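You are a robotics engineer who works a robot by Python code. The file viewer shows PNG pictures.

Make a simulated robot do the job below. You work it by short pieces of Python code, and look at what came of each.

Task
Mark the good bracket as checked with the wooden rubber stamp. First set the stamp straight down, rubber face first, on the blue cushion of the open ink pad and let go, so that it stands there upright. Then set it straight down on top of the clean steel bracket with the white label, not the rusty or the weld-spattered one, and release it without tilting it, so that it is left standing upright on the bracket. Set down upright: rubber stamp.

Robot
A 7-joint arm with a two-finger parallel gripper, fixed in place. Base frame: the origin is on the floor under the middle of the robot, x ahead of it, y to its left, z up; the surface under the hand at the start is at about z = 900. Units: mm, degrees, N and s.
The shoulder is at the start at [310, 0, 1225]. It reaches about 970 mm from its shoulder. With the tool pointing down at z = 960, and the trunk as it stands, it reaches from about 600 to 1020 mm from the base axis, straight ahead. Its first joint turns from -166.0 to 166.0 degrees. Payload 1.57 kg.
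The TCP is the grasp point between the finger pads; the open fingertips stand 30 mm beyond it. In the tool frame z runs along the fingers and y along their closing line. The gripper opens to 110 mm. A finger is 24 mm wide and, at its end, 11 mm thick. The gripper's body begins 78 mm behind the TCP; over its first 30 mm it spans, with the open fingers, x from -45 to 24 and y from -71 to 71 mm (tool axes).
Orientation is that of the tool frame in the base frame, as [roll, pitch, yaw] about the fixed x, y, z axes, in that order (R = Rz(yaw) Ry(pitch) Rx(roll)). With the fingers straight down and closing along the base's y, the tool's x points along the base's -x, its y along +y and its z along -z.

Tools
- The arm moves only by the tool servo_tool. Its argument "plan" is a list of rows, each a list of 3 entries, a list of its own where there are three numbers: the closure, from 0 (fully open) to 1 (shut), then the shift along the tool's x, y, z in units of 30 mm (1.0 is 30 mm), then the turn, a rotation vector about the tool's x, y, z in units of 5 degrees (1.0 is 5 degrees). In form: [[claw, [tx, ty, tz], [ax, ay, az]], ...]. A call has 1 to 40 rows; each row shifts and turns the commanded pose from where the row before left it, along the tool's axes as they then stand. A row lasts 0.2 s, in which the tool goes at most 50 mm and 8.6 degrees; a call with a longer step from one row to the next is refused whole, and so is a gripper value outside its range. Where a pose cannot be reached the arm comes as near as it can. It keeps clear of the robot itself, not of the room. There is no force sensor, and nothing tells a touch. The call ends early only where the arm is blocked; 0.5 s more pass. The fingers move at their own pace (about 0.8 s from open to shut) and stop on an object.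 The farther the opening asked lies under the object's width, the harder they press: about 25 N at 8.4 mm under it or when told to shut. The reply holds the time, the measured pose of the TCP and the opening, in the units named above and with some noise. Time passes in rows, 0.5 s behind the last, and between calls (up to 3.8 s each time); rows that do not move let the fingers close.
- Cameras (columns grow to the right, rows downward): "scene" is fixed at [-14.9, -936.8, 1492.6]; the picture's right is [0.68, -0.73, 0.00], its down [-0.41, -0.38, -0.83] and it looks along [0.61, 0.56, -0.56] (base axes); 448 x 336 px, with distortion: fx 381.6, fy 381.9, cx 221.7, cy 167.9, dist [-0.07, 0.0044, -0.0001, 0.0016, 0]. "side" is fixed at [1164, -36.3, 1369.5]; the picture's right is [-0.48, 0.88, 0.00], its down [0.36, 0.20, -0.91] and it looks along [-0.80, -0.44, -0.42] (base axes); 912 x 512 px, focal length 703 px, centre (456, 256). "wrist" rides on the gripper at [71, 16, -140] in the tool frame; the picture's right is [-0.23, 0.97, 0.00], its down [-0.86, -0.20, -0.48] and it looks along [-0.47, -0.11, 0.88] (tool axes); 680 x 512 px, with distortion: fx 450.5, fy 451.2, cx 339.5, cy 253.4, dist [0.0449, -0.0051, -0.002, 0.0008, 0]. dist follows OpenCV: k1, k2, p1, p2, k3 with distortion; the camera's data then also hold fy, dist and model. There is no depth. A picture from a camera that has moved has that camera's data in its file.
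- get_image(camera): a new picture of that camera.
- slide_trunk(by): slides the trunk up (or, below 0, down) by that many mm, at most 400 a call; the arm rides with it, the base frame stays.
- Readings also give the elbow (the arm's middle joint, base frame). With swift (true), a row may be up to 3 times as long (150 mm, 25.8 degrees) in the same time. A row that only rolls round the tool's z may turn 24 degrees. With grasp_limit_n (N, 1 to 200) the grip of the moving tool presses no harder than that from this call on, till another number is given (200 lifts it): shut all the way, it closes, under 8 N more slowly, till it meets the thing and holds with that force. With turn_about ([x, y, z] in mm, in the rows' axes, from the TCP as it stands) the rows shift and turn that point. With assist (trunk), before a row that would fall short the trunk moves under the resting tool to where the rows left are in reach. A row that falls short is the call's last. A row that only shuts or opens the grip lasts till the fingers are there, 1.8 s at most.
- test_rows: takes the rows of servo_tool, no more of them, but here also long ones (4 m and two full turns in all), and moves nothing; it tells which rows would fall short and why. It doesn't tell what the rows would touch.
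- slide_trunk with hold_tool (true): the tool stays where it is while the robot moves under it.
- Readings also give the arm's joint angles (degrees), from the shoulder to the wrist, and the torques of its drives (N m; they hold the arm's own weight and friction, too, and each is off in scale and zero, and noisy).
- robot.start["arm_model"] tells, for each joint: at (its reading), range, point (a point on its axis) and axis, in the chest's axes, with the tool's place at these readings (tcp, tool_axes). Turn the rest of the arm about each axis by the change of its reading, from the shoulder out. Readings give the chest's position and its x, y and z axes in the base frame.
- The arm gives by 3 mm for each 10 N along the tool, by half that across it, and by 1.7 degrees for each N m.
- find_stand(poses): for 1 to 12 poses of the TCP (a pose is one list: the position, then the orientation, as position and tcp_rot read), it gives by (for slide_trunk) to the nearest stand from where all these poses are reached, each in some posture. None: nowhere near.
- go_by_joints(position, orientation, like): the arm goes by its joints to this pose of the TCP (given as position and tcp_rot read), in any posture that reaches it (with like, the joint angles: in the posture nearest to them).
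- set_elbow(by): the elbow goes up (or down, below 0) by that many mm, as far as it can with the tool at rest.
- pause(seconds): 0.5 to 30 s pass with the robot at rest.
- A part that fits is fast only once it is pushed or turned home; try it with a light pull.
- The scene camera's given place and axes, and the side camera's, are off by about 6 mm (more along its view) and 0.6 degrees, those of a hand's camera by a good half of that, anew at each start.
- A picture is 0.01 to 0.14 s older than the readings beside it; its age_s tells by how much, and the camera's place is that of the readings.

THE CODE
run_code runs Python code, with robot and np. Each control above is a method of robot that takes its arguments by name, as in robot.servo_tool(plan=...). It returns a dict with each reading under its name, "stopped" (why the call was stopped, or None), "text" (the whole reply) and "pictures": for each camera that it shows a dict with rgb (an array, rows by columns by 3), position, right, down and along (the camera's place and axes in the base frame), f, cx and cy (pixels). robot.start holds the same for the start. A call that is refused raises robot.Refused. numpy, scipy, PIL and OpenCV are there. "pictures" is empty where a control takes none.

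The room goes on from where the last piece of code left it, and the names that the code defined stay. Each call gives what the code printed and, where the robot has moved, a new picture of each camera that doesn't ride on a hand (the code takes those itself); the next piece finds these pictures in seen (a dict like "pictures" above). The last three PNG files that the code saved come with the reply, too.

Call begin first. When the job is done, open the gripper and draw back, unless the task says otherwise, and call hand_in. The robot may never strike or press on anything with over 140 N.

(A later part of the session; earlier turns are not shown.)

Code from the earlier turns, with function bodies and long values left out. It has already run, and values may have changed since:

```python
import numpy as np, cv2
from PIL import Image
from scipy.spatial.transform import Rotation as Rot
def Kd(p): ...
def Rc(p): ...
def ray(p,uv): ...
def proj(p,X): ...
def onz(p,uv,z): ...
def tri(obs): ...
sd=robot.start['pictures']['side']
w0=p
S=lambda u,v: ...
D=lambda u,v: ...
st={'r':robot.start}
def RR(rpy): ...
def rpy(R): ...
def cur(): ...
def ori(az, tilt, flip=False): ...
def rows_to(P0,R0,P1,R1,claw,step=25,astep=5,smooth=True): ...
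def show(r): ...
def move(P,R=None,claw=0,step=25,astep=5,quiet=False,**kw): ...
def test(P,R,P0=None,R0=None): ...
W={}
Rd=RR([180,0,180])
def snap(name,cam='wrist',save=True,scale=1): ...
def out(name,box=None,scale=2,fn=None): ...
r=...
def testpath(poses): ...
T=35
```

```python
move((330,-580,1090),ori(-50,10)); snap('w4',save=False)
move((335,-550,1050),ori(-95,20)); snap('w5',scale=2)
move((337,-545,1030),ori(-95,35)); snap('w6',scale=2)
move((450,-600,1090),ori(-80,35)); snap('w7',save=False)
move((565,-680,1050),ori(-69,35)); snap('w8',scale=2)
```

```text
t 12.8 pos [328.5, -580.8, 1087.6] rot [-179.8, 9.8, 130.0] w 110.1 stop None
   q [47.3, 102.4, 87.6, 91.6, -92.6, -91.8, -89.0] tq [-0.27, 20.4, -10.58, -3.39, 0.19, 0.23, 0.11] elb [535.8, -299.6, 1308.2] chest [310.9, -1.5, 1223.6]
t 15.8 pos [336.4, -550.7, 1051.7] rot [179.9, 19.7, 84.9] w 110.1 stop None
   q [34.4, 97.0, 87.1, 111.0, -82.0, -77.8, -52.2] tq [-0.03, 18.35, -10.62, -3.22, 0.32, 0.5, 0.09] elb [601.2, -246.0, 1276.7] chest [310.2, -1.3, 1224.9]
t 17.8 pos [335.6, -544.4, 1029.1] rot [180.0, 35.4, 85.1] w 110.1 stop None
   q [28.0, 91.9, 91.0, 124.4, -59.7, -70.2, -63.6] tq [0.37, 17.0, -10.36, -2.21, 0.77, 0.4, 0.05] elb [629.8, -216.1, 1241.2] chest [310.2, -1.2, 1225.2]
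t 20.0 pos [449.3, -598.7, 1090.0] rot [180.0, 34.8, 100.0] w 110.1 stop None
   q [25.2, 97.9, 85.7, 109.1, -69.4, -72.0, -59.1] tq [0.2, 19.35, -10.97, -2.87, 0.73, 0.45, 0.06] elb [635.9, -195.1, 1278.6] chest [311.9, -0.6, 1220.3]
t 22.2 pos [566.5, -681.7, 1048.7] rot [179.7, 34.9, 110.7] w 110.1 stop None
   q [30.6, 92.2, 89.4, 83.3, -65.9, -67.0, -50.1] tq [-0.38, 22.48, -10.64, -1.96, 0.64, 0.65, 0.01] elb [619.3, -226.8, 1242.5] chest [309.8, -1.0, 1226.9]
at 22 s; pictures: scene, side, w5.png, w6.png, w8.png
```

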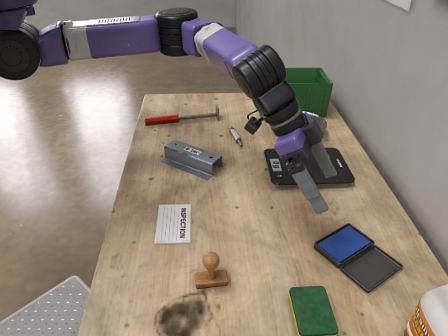

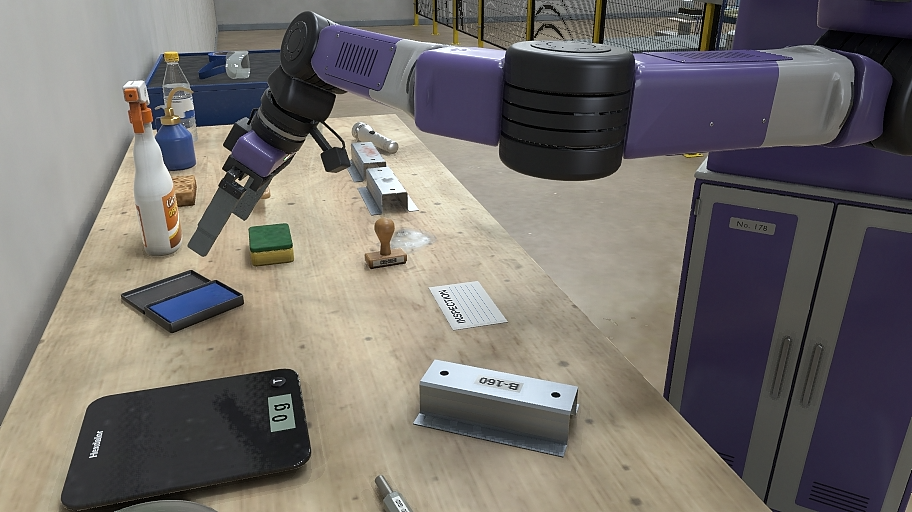

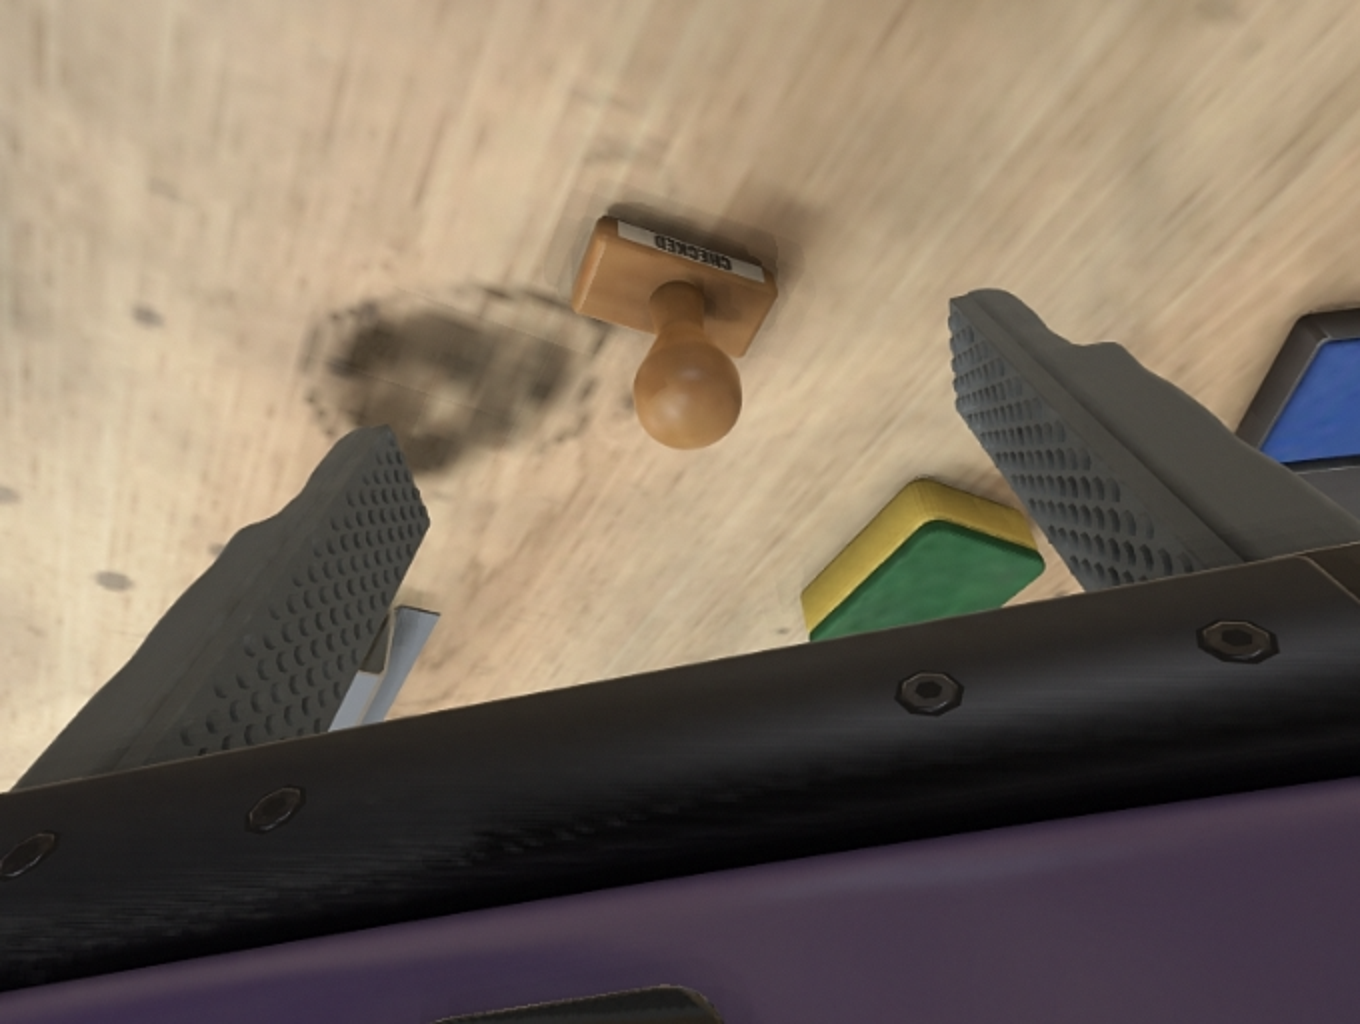

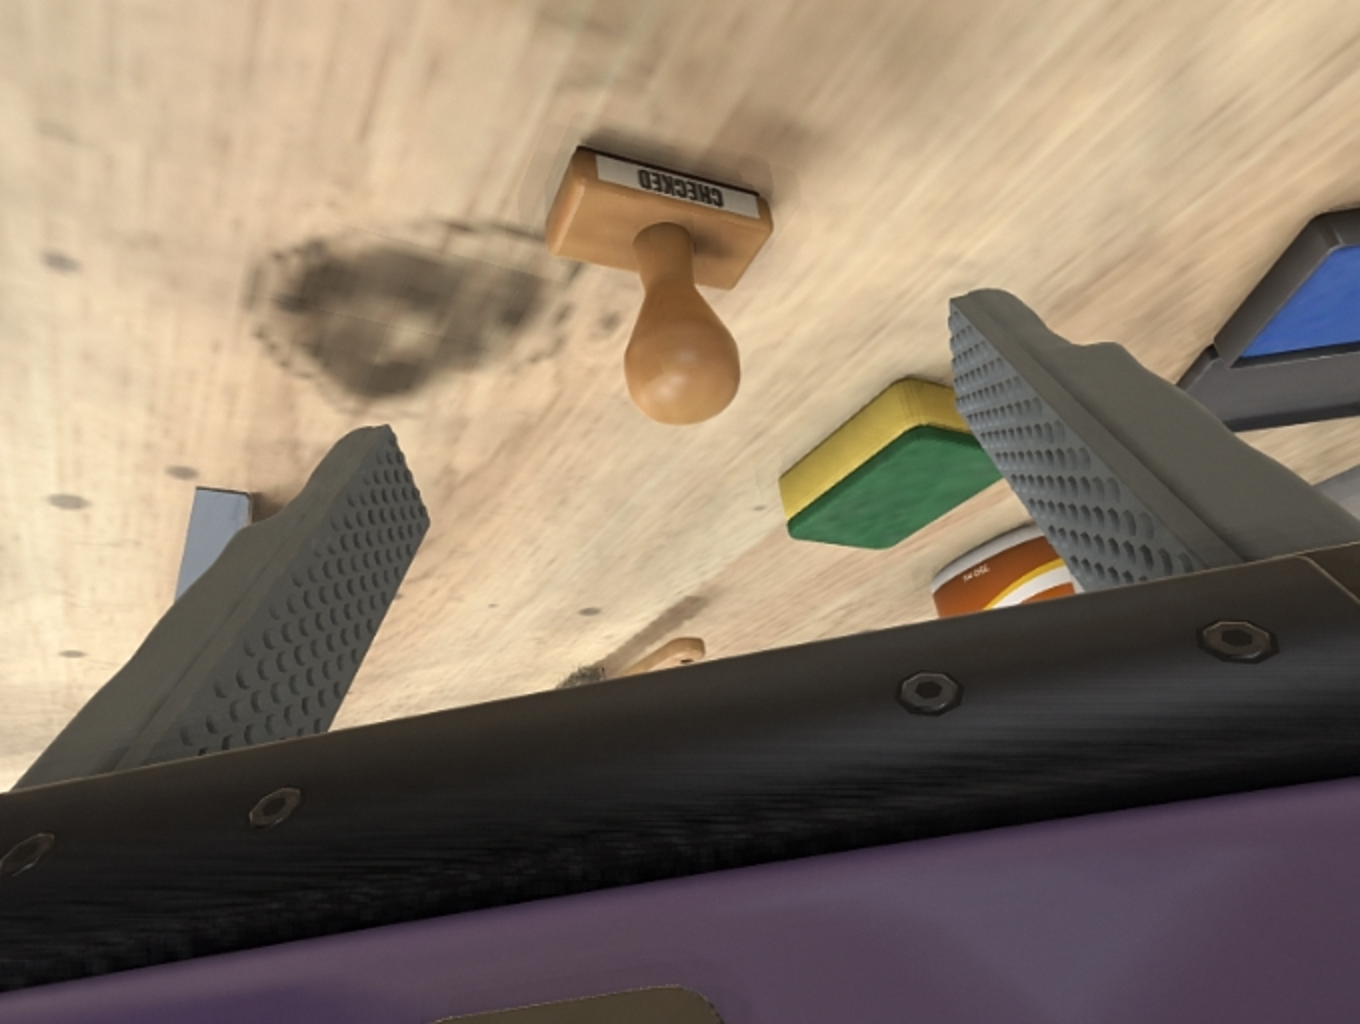

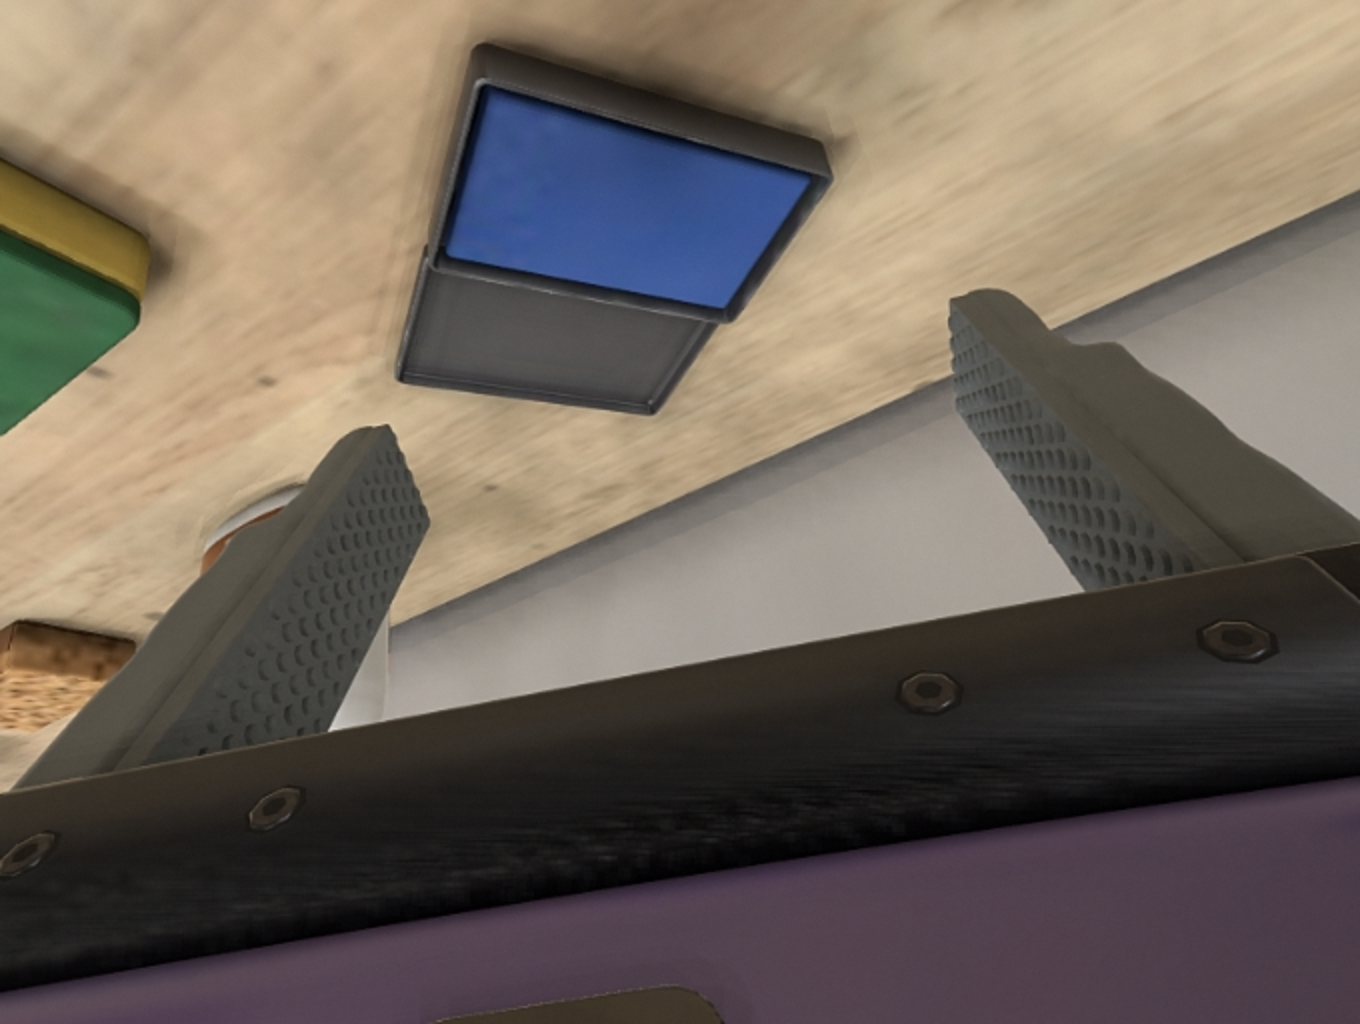

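```python
move((520,-665,1050),ori(-35,22)); snap('w9',scale=2)
move((615,-660,1040),ori(-100,30)); snap('w10',scale=2)
move((600,-480,1110),ori(-120,25)); snap('w11',save=False)
move((625,-255,1080),ori(-137,35)); snap('w12',scale=2)
```

```text
t 24.8 pos [519.2, -664.6, 1052.0] rot [-179.6, 21.8, 145.1] w 110.1 stop None
   q [43.7, 95.7, 89.2, 72.0, -73.7, -88.6, -80.7] tq [-0.13, 23.62, -9.42, -2.45, 0.62, 0.23, 0.03] elb [558.4, -287.5, 1261.8] chest [311.4, -1.1, 1222.8]
t 28.8 pos [615.1, -658.1, 1040.0] rot [179.7, 30.0, 80.0] w 110.1 stop None
   q [25.7, 89.0, 82.8, 71.6, -87.9, -66.4, 3.0] tq [-0.64, 24.16, -10.27, -1.17, 0.16, 0.7, 0.03] elb [637.1, -202.1, 1216.8] chest [311.0, 0.1, 1217.8]
t 31.5 pos [599.1, -480.1, 1112.7] rot [-179.9, 24.9, 60.4] w 110.1 stop None
   q [3.8, 92.3, 75.7, 98.5, -101.6, -79.8, 16.3] tq [-0.43, 20.2, -10.9, -2.23, -0.13, 0.57, 0.02] elb [689.0, -61.0, 1250.5] chest [312.1, -0.6, 1223.7]
t 35.2 pos [625.9, -258.6, 1078.8] rot [179.8, 35.0, 42.6] w 110.1 stop None
   q [-28.2, 76.6, 71.0, 115.3, -112.6, -89.9, 47.8] tq [-0.77, 17.14, -9.59, -0.95, -0.4, 0.74, 0.04] elb [660.1, 145.8, 1151.3] chest [310.6, 1.1, 1226.5]
at 35 s; pictures: scene, side, w9.png, w10.png, w12.png
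```

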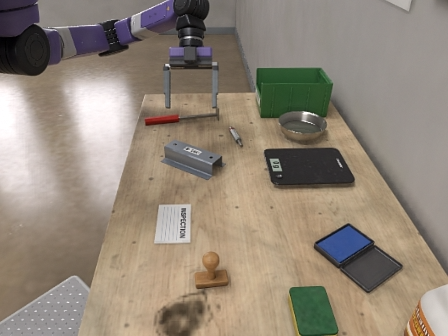

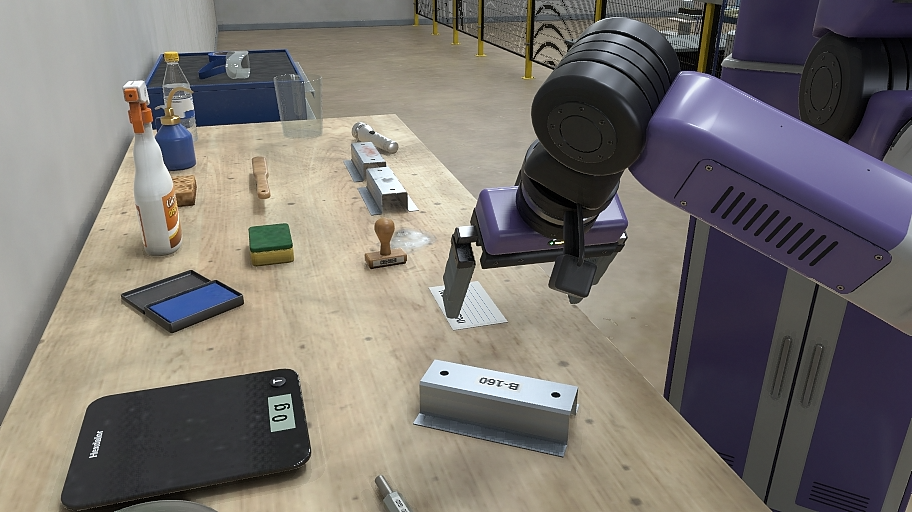

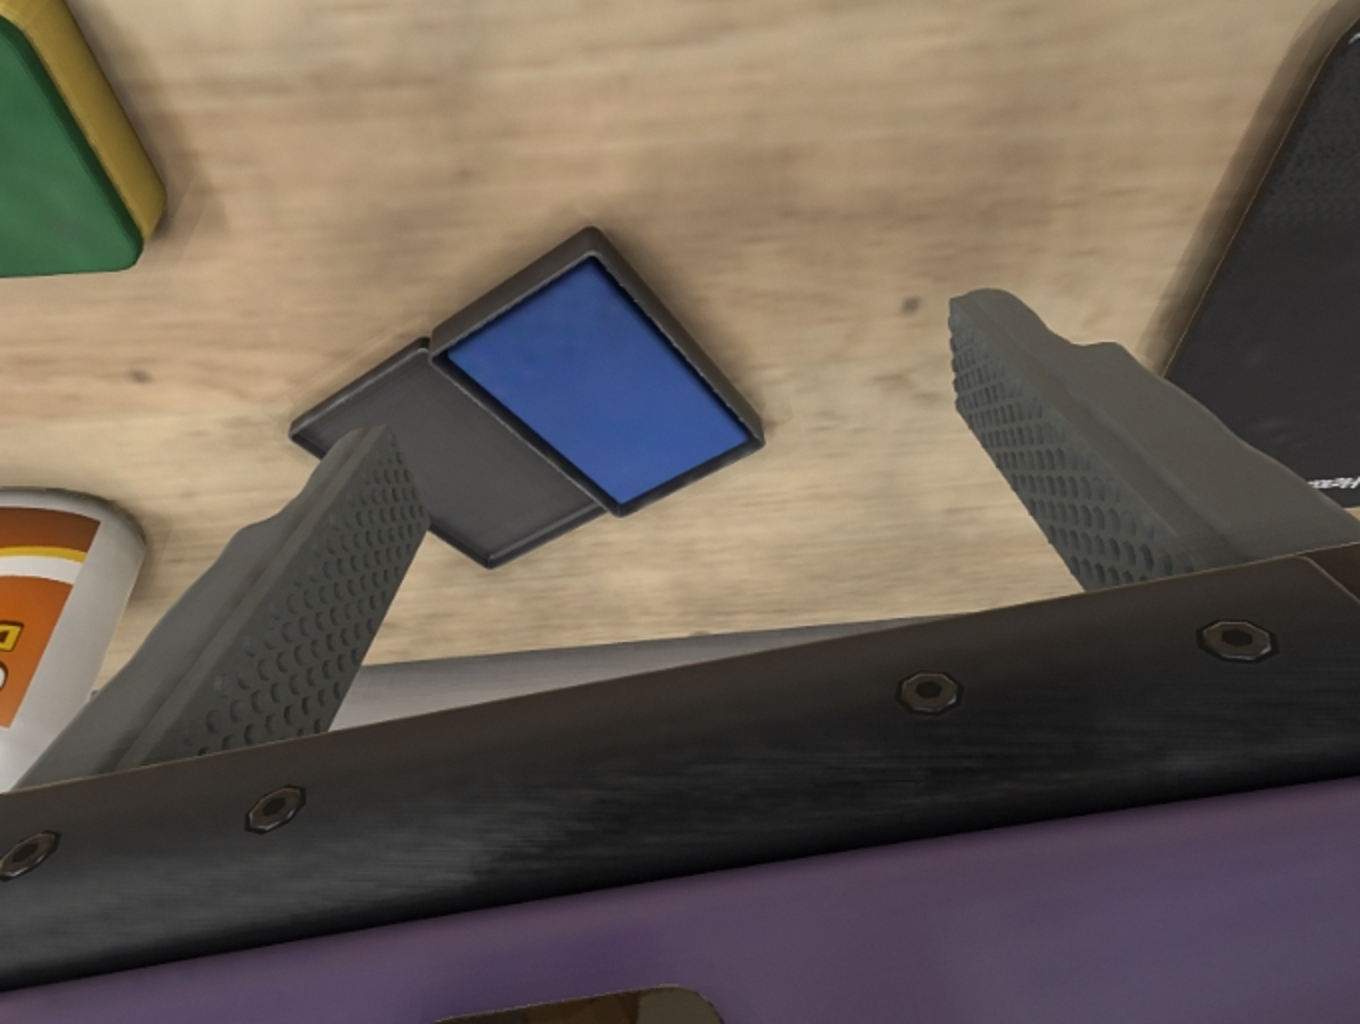

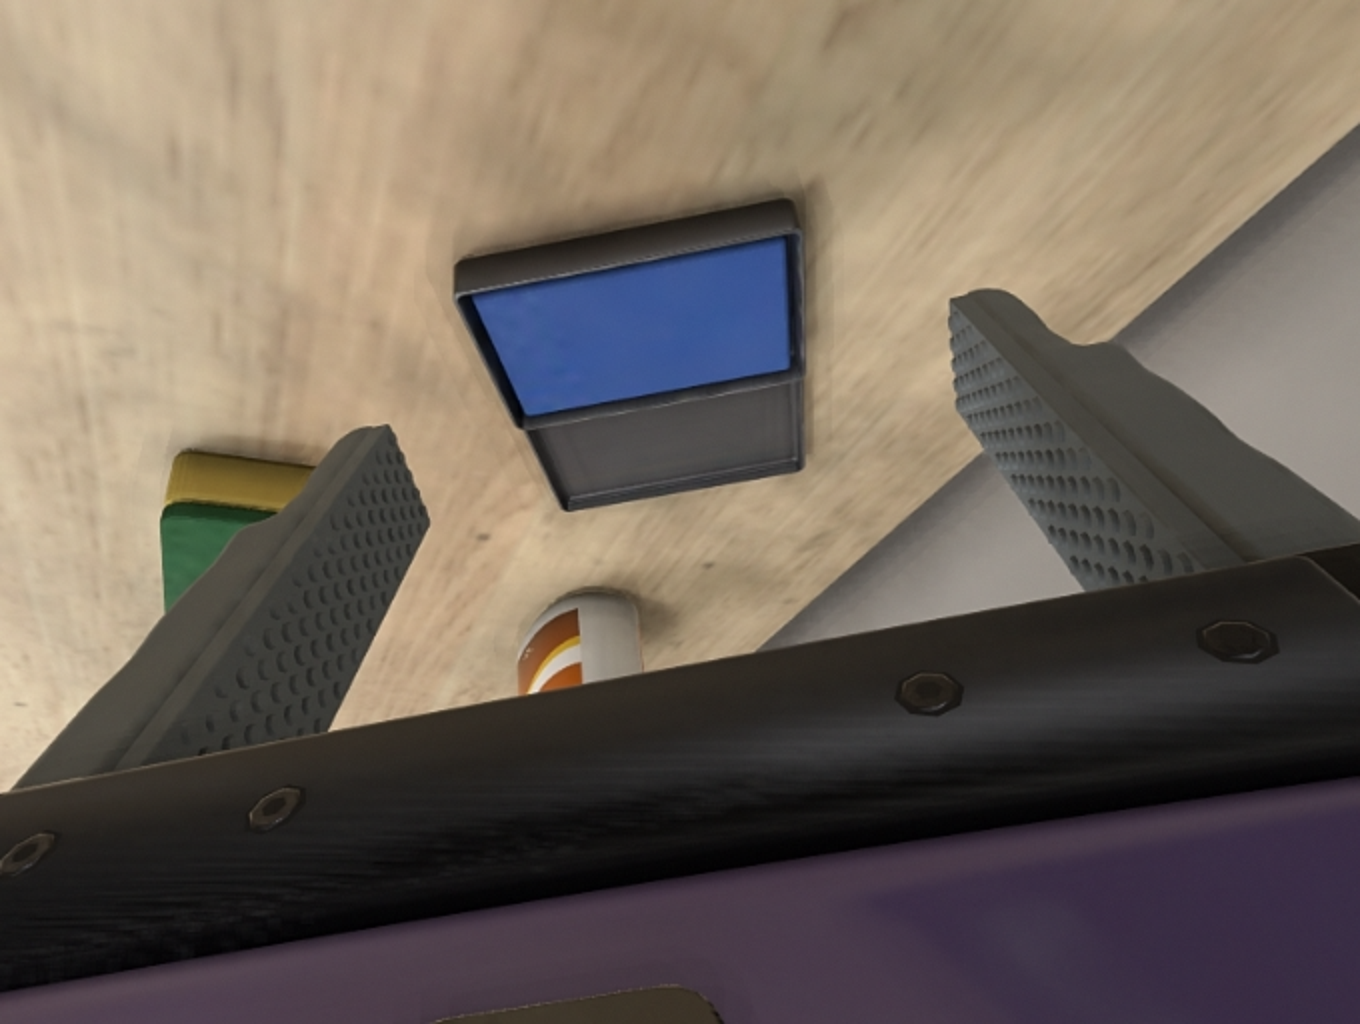

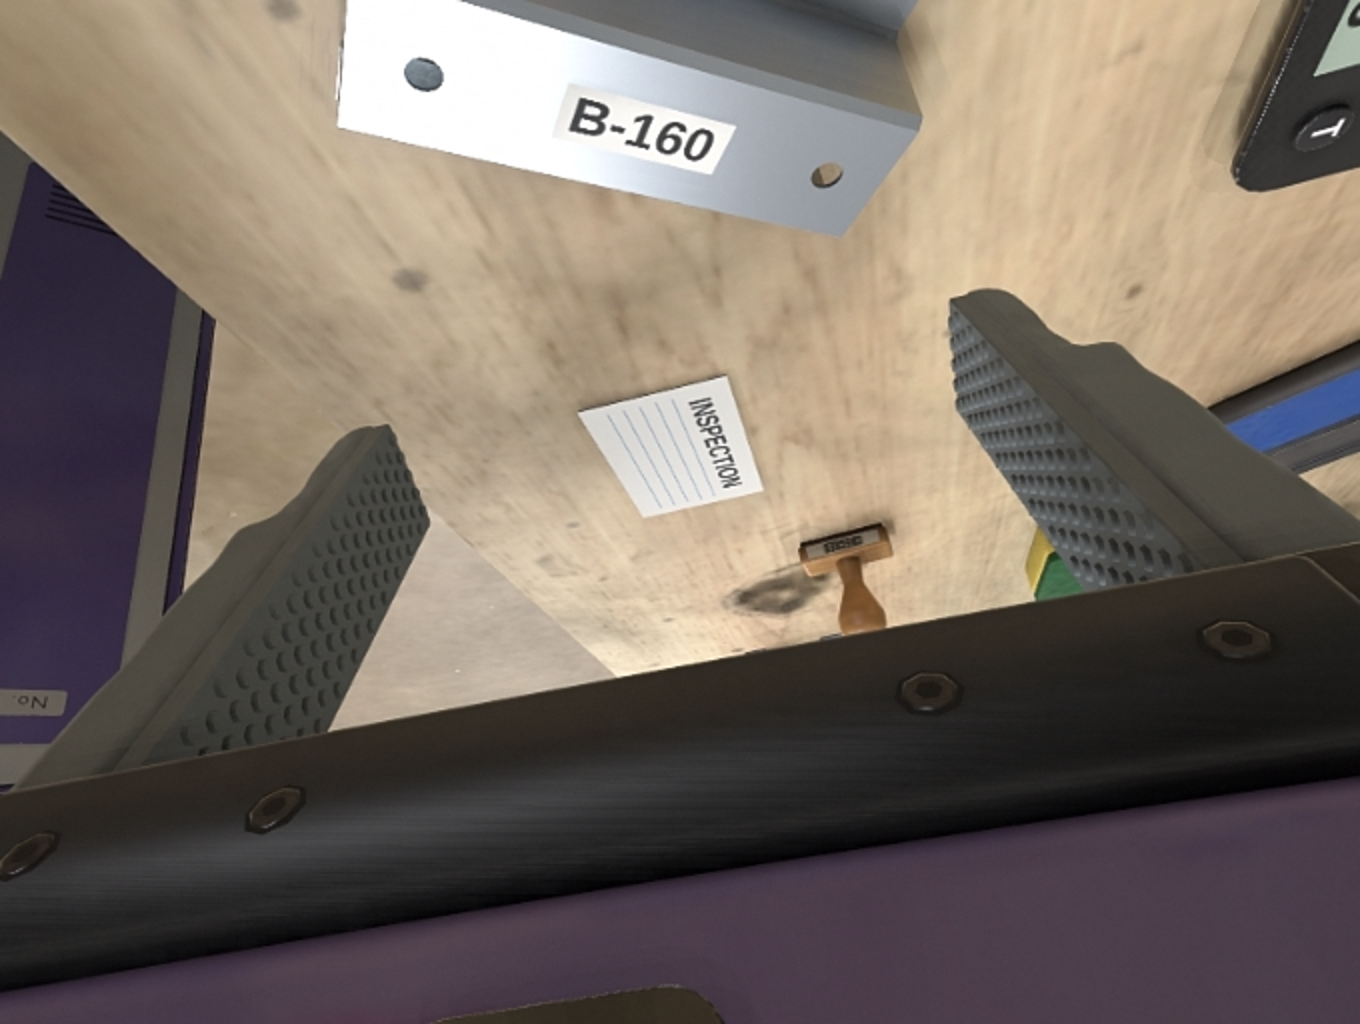

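```python
out('w4');out('w7');out('w11')
```

```text
at 35 s; pictures: w4.png, w7.png, w11.png
```

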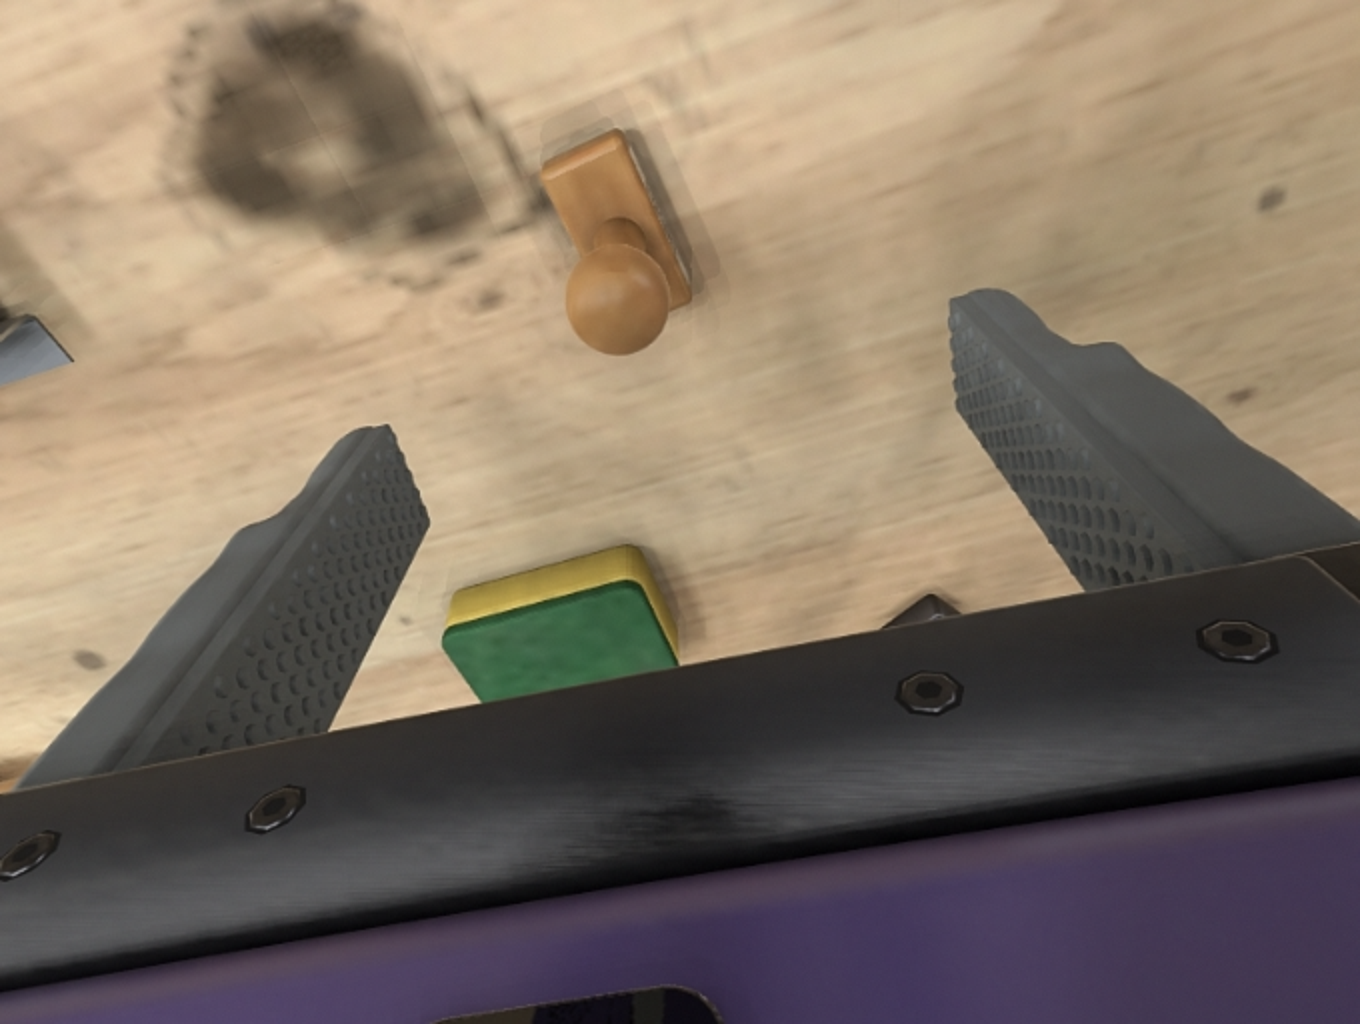

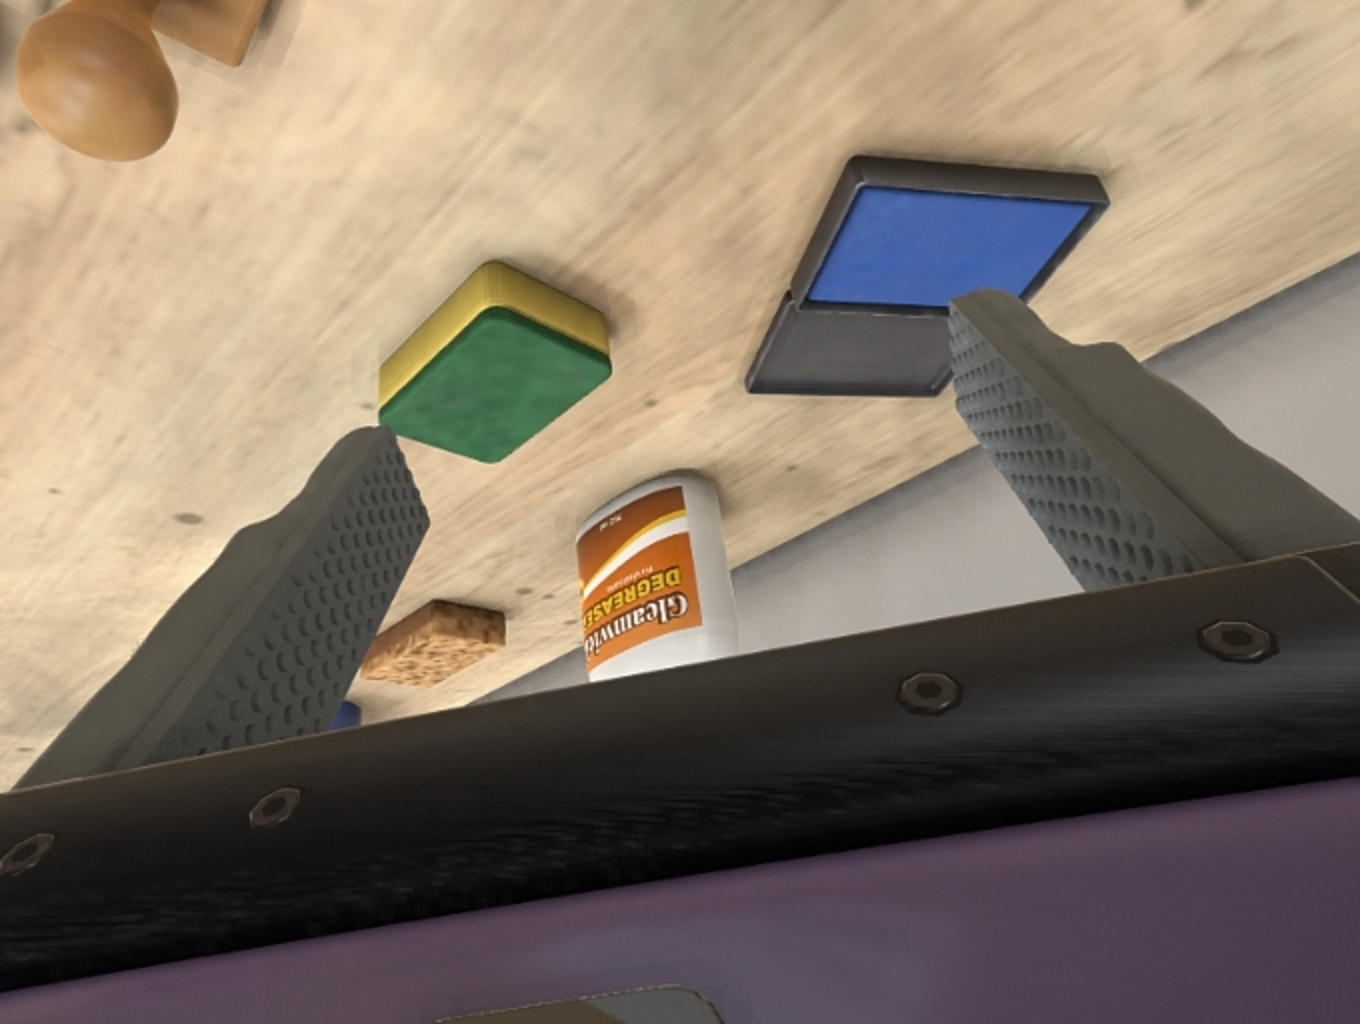

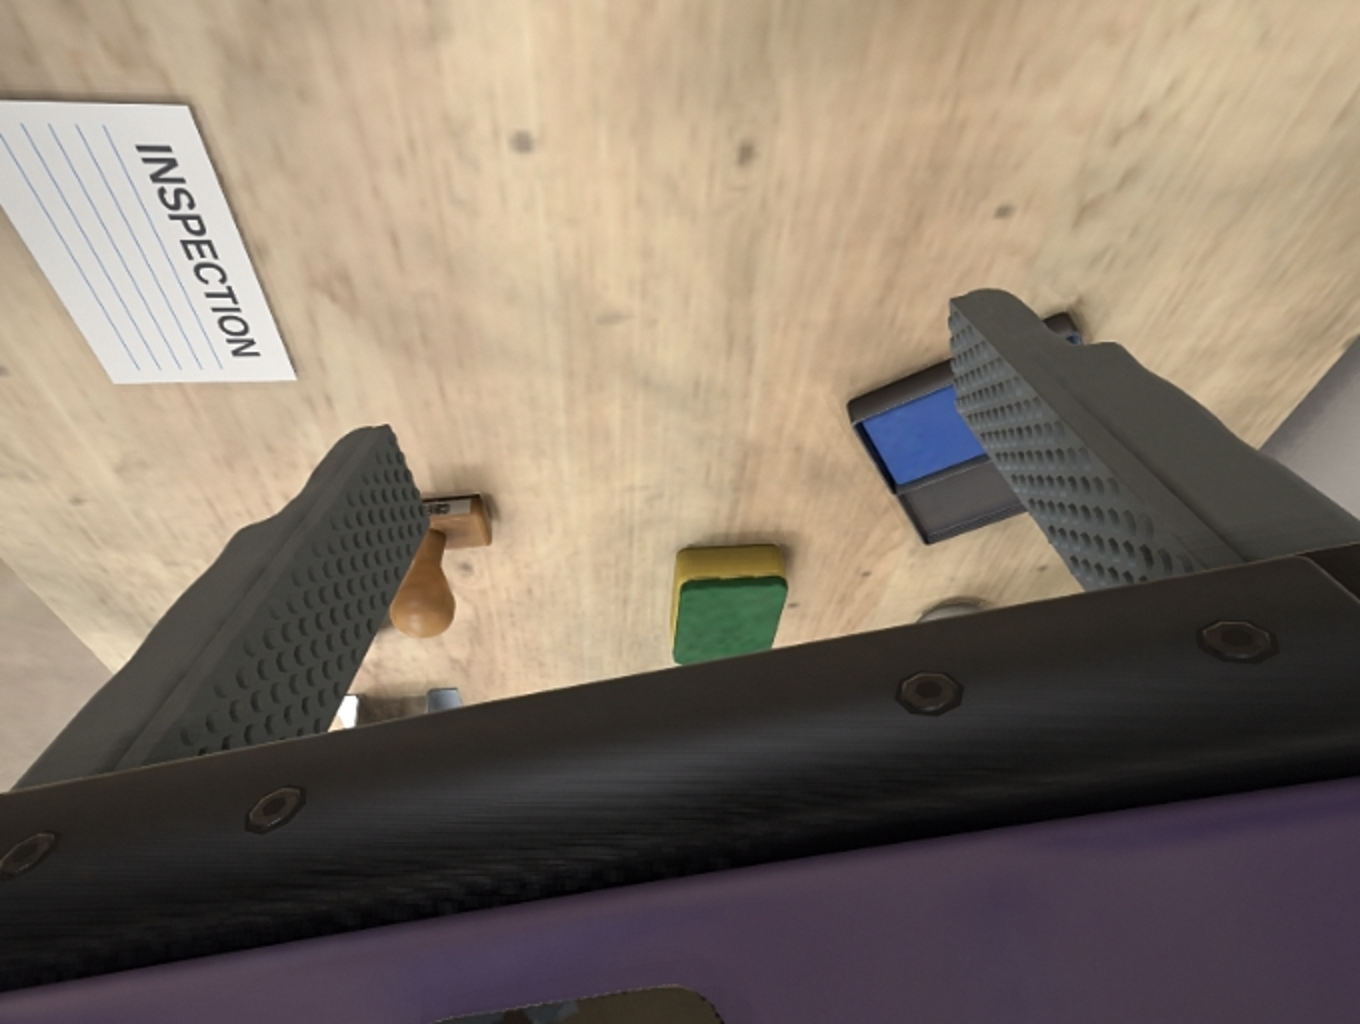

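```python
from scipy.optimize import least_squares
# pixel picks in 2x pictures
O={
'cardI':{'w0':(510.5,209),'w2':(843,252),'w11':(189,105),'w12':(727,377)},
'cardN':{'w2':(579,73),'w3':(925,323),'w11':(297,379),'w12':(763,490)},
'cardA':{'w0':(588.5,55),'w2':(964,79),'w3':(1323,326),'w12':(579,412)},
'cardB':{'w3':(1069,136),'w11':(113,383),'w12':(645,517)},
'h1':{'w0':(712,480.5),'w1':(625.5,384),'w2':(1046,547),'w12':(827,175)},
'h2':{'w1':(943.5,256),'w2':(1344,452),'w12':(424,74)},
'k1':{'w0':(390,381),'w1':(205,257),'w2':(679,436),'w4':(1271,198),'w11':(523,141),'w12':(1134,291)},
'k2':{'w1':(131,416),'w2':(585,559),'w4':(1241,396),'w11':(745,153)},
'k3':{'w0':(834,136),'w2':(1228,164),'w12':(409,279)},
'k4':{'w2':(445,682),'w9':(911,303),'w11':(1004,211)},
'k5':{'w7':(651,402),'w8':(266,381),'w9':(139,376),'w10':(484,537),'w11':(865,574)},
'k6':{'w4':(89,659),'w6':(589,611),'w7':(188,518)},
'k7':{'w3':(65,368),'w4':(404,621),'w5':(783,631),'w6':(759,508),'w7':(367,406)},
'knob':{'w3':(622,319),'w4':(618,302),'w5':(688,394),'w6':(682.5,368),'w11':(422,605),'w7':(98,85)},
'p1':{'w7':(808,300),'w8':(446,256),'w9':(446,354),'w10':(526,415),'w11':(897,485),'w2':(None)},
'p2':{'w8':(724,309),'w9':(622,503),'w10':(790,367)},
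'p3':{'w7':(1091,205),'w8':(811,178),'w9':(749,439),'w10':(785,237)},
'p4':{'w7':(862,186),'w8':(487,87),'w9':(593,259),'w10':(473,295)},
'lab1':{'w1':(706,326),'w12':(713,174)},
'lab2':{'w1':(722,371),'w12':(736,125)},
'lab3':{'w1':(852,320),'w12':(569,84)},
}
obs=[(k,n,D(*uv)) for k,d in O.items() for n,uv in d.items() if uv is not None]
names=list(O)
def corr(p,c):
    q=dict(p); M=Rc(p)
    q['position']=p['position']+M.T@c[:3]
    M2=Rot.from_rotvec(np.radians(c[3:6])).as_matrix()@M
    q['right'],q['down'],q['along']=M2; return q
X0=np.array([tri([(W[n],uv) for kk,n,uv in obs if kk==k])[0] for k in names])
for k,x in zip(names,X0): print(k,tri([(W[n],uv) for kk,n,uv in obs if kk==k]))
def res(x):
    c=x[:6];X=x[6:].reshape(-1,3);cams={n:corr(W[n],c) for n in set(o[1] for o in obs)}
    r=[proj(cams[n],X[names.index(k)])[0]-uv for k,n,uv in obs]
    return np.r_[np.ravel(r),c[:3]/4,c[3:]/.4]
s=least_squares(res,np.r_[np.zeros(6),X0.ravel()],loss='soft_l1')
cal=s.x[:6];XP=dict(zip(names,s.x[6:].reshape(-1,3)));print('cal',cal)
rr=res(s.x)[:-6].reshape(-1,2);print('rms',rr.std())
for k in names: print(k,XP[k],[(n,rr[i].round(1).tolist()) for i,(kk,n,uv) in enumerate(obs) if kk==k])
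```

```text
cardI (array([ 462.4, -415. ,  899.5]), [2.3, 1.7, 2.5, 0.8])
cardN (array([ 373.1, -504.2,  899.7]), [2.3, 1.5, 2.1, 1.4])
cardA (array([ 409.3, -361.7,  899.8]), [2.1, 0.3, 1.6, 1.6])
cardB (array([ 319.5, -449.7,  899.9]), [1.6, 2.2, 0.8])
h1 (array([ 604.7, -350.2,  937.1]), [1.3, 1.5, 1.4, 2.7])
h2 (array([ 584.6, -228.2,  937.5]), [2.0, 1.3, 1.6])
k1 (array([ 543.4, -510.7,  895.4]), [12.5, 12.6, 11.6, 12.1, 16.9, 61.6])
k2 (array([ 586.2, -564.7,  898.6]), [2.6, 1.6, 0.2, 3.7])
k3 (array([ 465.7, -260.7,  895.8]), [2.2, 0.9, 1.8])
k4 (array([ 647. , -661.2,  897.4]), [2.5, 1.0, 1.5])
k5 (array([ 454.5, -857.6,  897.6]), [0.3, 0.6, 1.2, 0.4, 0.7])
k6 (array([ 185. , -924.7,  895.7]), [0.5, 1.5, 1.1])
k7 (array([ 316.5, -832.8,  898.2]), [2.2, 2.8, 2.5, 1.3, 2.2])
knob (array([ 328. , -608.3,  959.2]), [1.9, 2.2, 2.2, 0.6, 2.5, 2.4])
p1 (array([ 525.7, -771.9,  911.1]), [1.0, 0.5, 0.8, 1.2, 1.0])
p2 (array([ 622.9, -794.6,  911.7]), [0.7, 0.8, 1.0])
p3 (array([ 637.5, -735.3,  911. ]), [0.7, 0.5, 1.3, 1.4])
p4 (array([ 540. , -711. ,  910.7]), [1.0, 1.1, 1.4, 1.0])
lab1 (array([ 589. , -315.9,  935.6]), [1.3, 1.3])
lab2 (array([ 607. , -313. ,  935.5]), [2.1, 2.1])
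lab3 (array([ 598.6, -262.8,  936.8]), [1.7, 1.7])
cal [ 2.15 -0.21  2.52  0.11 -0.   -0.05]
rms 7.2452954431552
cardI [ 464.37 -415.17  901.28] [('w0', [-0.2, 1.4]), ('w2', [-0.5, -0.5]), ('w11', [-0.8, 0.0]), ('w12', [0.2, -0.3])]
cardN [ 375.17 -504.1   901.62] [('w2', [0.2, -0.0]), ('w3', [-0.4, -0.0]), ('w11', [-0.5, -0.3]), ('w12', [0.6, 0.4])]
cardA [ 411.03 -361.21  901.43] [('w0', [0.2, 0.9]), ('w2', [-0.0, -0.1]), ('w3', [-0.4, -0.2]), ('w12', [-0.8, 0.6])]
cardB [ 321.46 -450.84  901.72] [('w3', [-0.0, -0.0]), ('w11', [0.3, -0.4]), ('w12', [-0.3, 0.7])]
h1 [ 605.18 -348.99  938.98] [('w0', [0.4, -0.2]), ('w1', [0.4, 0.0]), ('w2', [-0.1, -0.7]), ('w12', [0.9, 0.2])]
h2 [ 585.37 -229.06  939.51] [('w1', [0.2, 1.0]), ('w2', [-0.8, -0.4]), ('w12', [-0.5, 0.3])]
k1 [ 532.72 -502.96  896.89] [('w0', [1.2, 0.8]), ('w1', [0.3, 0.1]), ('w2', [-1.5, -0.5]), ('w4', [-0.0, -0.1]), ('w11', [1.6, -0.2]), ('w12', [-88.6, 18.5])]
k2 [ 587.39 -564.4   898.17] [('w1', [0.4, 0.3]), ('w2', [-1.0, -1.2]), ('w4', [0.6, -1.2]), ('w11', [0.9, 0.8])]
k3 [ 467.45 -261.2   898.35] [('w0', [0.6, 0.3]), ('w2', [-0.6, -0.1]), ('w12', [-0.2, 0.3])]
k4 [ 647.09 -659.47  899.85] [('w2', [0.5, -0.3]), ('w9', [-0.1, 0.4]), ('w11', [-0.1, -0.0])]
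k5 [ 457.78 -855.28  900.13] [('w7', [1.4, -0.8]), ('w8', [0.2, -0.0]), ('w9', [-0.8, 0.1]), ('w10', [-0.8, 0.1]), ('w11', [0.5, -0.2])]
k6 [ 188.49 -922.59  897.14] [('w4', [0.2, 0.6]), ('w6', [-0.7, 0.3]), ('w7', [0.1, -0.7])]
k7 [ 319.28 -827.23  902.14] [('w3', [-0.7, -0.1]), ('w4', [3.7, -0.5]), ('w5', [-2.1, 0.1]), ('w6', [0.6, 1.2]), ('w7', [0.2, -0.9])]
knob [ 330.22 -608.02  960.8 ] [('w3', [-1.5, -0.1]), ('w4', [2.4, -1.3]), ('w5', [-3.7, 0.4]), ('w6', [0.0, 1.0]), ('w11', [0.1, 1.7]), ('w7', [1.5, -1.6])]
p1 [ 528.11 -770.88  913.11] [('w7', [1.3, -1.9]), ('w8', [-0.1, -0.7]), ('w9', [-1.0, 0.5]), ('w10', [-0.2, 0.8]), ('w11', [0.4, 0.1])]
p2 [ 624.45 -793.37  913.58] [('w8', [0.8, -1.0]), ('w9', [-0.6, 0.3]), ('w10', [-0.2, 0.5])]
p3 [ 638.83 -735.46  912.3 ] [('w7', [1.7, -1.4]), ('w8', [0.2, -0.1]), ('w9', [-1.8, -0.3]), ('w10', [-0.1, 1.3])]
p4 [ 542.11 -712.35  910.57] [('w7', [1.2, -1.8]), ('w8', [0.8, 0.2]), ('w9', [-4.2, -0.1]), ('w10', [-0.8, 0.4])]
lab1 [ 590.33 -315.27  938.9 ] [('w1', [-0.3, 0.3]), ('w12', [-0.3, -0.0])]
lab2 [ 607.95 -312.23  938.79] [('w1', [0.7, -0.7]), ('w12', [0.8, 0.0])]
lab3 [ 599.7  -263.07  940.01] [('w1', [0.1, -0.1]), ('w12', [0.1, -0.0])]
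at 35 s; pictures: none, as the robot has not moved
```

```python
O['k1'].pop('w12'); O['k2']['w12']=(1134,291)
O['p4'].pop('w7');O['p4'].pop('w10');O['p4'].pop('w8');O.pop('p4')
O['p3'].pop('w7');O['p3'].pop('w10')
O['sl1']={'w5':(618,221),'w6':(595,154)}
O['sl2']={'w5':(619,236),'w6':(599,179)}
O['sl3']={'w5':(764,283),'w6':(760,219)}
O['sl4']={'w5':(761,267),'w6':(756,194)}
obs=[(k,n,D(*uv)) for k,d in O.items() for n,uv in d.items() if uv is not None]
names=list(O); views=sorted(set(o[1] for o in obs)); nv=len(views)
X0=np.array([tri([(W[n],uv) for kk,n,uv in obs if kk==k])[0] for k in names])
def pert(p,e):
    q=dict(p);Q=Rot.from_rotvec(np.radians(e[3:])).as_matrix();c=p['tcp'][0]
    q['position']=c+Q@(p['position']-c)+e[:3]
    for a in('right','down','along'): q[a]=Q@p[a]
    return q
tips=[((12,-55,30),(387,425)),((-12,-55,30),(430,522)),((12,55,30),(950,299)),((-12,55,30),(957,408))]
def res2(x):
    c=x[:6];zt=x[6];E=x[7:7+6*nv].reshape(-1,6);X=x[7+6*nv:].reshape(-1,3)
    cams={n:pert(corr(W[n],c),E[i]) for i,n in enumerate(views)}
    r=[(proj(cams[n],X[names.index(k)])[0]-uv)/(1.2 if k=='knob' else .6) for k,n,uv in obs]
    pl=[(X[i][2]-zt-(.4 if k.startswith('card') else 0))/.3 for i,k in enumerate(names) if k.startswith('card') or (k[0]=='k' and k!='knob')]
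    return np.r_[np.ravel(r),c[:3]/4,c[3:]/.4,(E[:,:3]/1.).ravel(),(E[:,3:]/.2).ravel(),pl]
s=least_squares(res2,np.r_[np.zeros(6),900,np.zeros(6*nv),X0.ravel()],loss='soft_l1')
cal=s.x[:6];zt=s.x[6];E=s.x[7:7+6*nv].reshape(-1,6);XP=dict(zip(names,s.x[7+6*nv:].reshape(-1,3)));print('cal',cal,'zt',zt)
CAM={n:pert(corr(W[n],cal),E[i]) for i,n in enumerate(views)}
for n,e in zip(views,E): print(n,e)
print('rms',res2(s.x)[:2*len(obs)].std())
for k in names: print(k,XP[k])
P,R=W['w3']['tcp']
for t,uv in tips: print(t,uv,proj(W['w3'],P+R@t)[0]*2+.5,proj(corr(W['w3'],cal),P+R@t)[0]*2+.5)
for t,uv in tips:
    o,v=ray(corr(W['w3'],cal),D(*uv));o=R.T@(o-P);v=R.T@v;print(o+v*(30-o[2])/v[2])
```

```text
cal [ 1.26  0.92  2.84 -0.11 -0.09 -0.05] zt 899.2366597693901
w0 [ 0.38 -0.01 -0.04  0.02 -0.06  0.22]
w1 [ 0.08  0.31  0.    0.02 -0.    0.06]
w10 [-0.31 -0.35  0.33 -0.01  0.   -0.08]
w11 [-0.58 -0.01 -0.2  -0.15 -0.12 -0.02]
w12 [ 0.38 -0.02  1.38  0.01 -0.11 -0.03]
w2 [-0.22 -0.1  -0.22 -0.06 -0.    0.05]
w3 [-0.63 -0.7  -0.08 -0.13  0.11 -0.03]
w4 [ 1.11  0.39 -0.4   0.04 -0.08  0.23]
w5 [-1.33  0.35  0.08  0.03  0.07 -0.06]
w6 [ 0.19 -0.3   0.08 -0.09  0.    0.03]
w7 [ 1.12  0.3  -0.46  0.03 -0.03 -0.04]
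w8 [ 0.13  0.39 -0.03  0.03 -0.01  0.01]
w9 [-0.27 -0.3   0.06 -0.    0.01 -0.12]
rms 0.5278178923355306
cardI [ 463.98 -415.66  899.85]
cardN [ 374.52 -505.06  899.76]
cardA [ 410.54 -361.67  899.74]
cardB [ 320.55 -451.62  899.72]
h1 [ 604.86 -349.09  939.12]
h2 [ 584.68 -229.11  939.4 ]
k1 [ 532.16 -501.69  899.02]
k2 [ 587.26 -563.22  899.18]
k3 [ 466.81 -261.54  899.01]
k4 [ 646.86 -660.2   899.22]
k5 [ 457.38 -855.99  899.23]
k6 [ 192.29 -916.93  899.21]
k7 [ 318.9  -830.46  899.23]
knob [ 329.94 -608.68  960.22]
p1 [ 527.79 -770.94  913.05]
p2 [ 623.83 -793.6   913.47]
p3 [ 638.04 -734.36  913.39]
lab1 [ 590.12 -315.27  939.46]
lab2 [ 607.74 -312.27  939.32]
lab3 [ 599.37 -263.04  940.5 ]
sl1 [ 320.62 -581.55  904.71]
sl2 [ 321.07 -580.39  915.25]
sl3 [ 358.68 -611.46  915.77]
sl4 [ 359.03 -612.83  904.94]
(12, -55, 30) (387, 425) [399.22 431.52] [386.71 427.61]
(-12, -55, 30) (430, 522) [441.21 531.67] [430.08 529.64]
(12, 55, 30) (950, 299) [947.91 309.57] [943.77 302.98]
(-12, 55, 30) (957, 408) [957.87 424.26] [954.16 419.89]
[ 12.51 -54.73  30.  ]
[-10.25 -54.36  30.  ]
[12.48 56.17 30.  ]
[-9.58 55.74 30.  ]
at 35 s; pictures: none, as the robot has not moved
```

```python
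def overlay(p,polys,box,scale=5):
    im=np.array(Image.fromarray(p['rgb']).crop(box).resize(((box[2]-box[0])*scale,(box[3]-box[1])*scale),Image.BICUBIC))
    for X,col in polys:
        uv=(proj(p,X)-box[:2]+.5)*scale-.5
        cv2.polylines(im,[np.round(uv*16).astype(np.int32)],True,col,1,cv2.LINE_AA,4)
    return im
def circ(c,r):
    t=np.linspace(0,2*np.pi,40);return np.c_[c[0]+r*np.cos(t),c[1]+r*np.sin(t),c[2]+0*t]
def rect(c,L,Wd,ang):
    a=np.radians(ang);u=np.array([np.cos(a),np.sin(a),0]);v=np.array([-u[1],u[0],0]);c=np.array(c,float)
    return np.array([c+u*L/2*i+v*Wd/2*j for i,j in[(1,1),(1,-1),(-1,-1),(-1,1)]])
def stamp_model(x,y,z0,ang):
    return [(rect((x,y,z0),60,28,ang),(255,0,0)),(rect((x,y,z0+18.5),62,30,ang),(0,255,0)),(circ((x,y,z0+61),15.8),(0,0,255)),(circ((x,y,z0+19),7.5),(0,255,255))]
ims=[]
for n in ['w3','w4','w5','w6','w11','w12']:
    c=proj(CAM[n],(330,-608.7,935))[0].astype(int);h=80 if n not in('w11','w12') else 50
    ims.append(overlay(CAM[n],stamp_model(330,-608.7,899.3,-39.4),(c[0]-h,c[1]-h,c[0]+h,c[1]+h),400//h//1))
ims=[cv2.resize(i,(560,560),interpolation=cv2.INTER_AREA) for i in ims]
Image.fromarray(np.vstack([np.hstack(ims[:3]),np.hstack(ims[3:])])).save('ov.png')
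Image.fromarray(sd['rgb']).crop((345,205,425,285)).resize((800,800),Image.BICUBIC).save('sdc.png')
```

```text
at 35 s; pictures: ov.png, sdc.png
```

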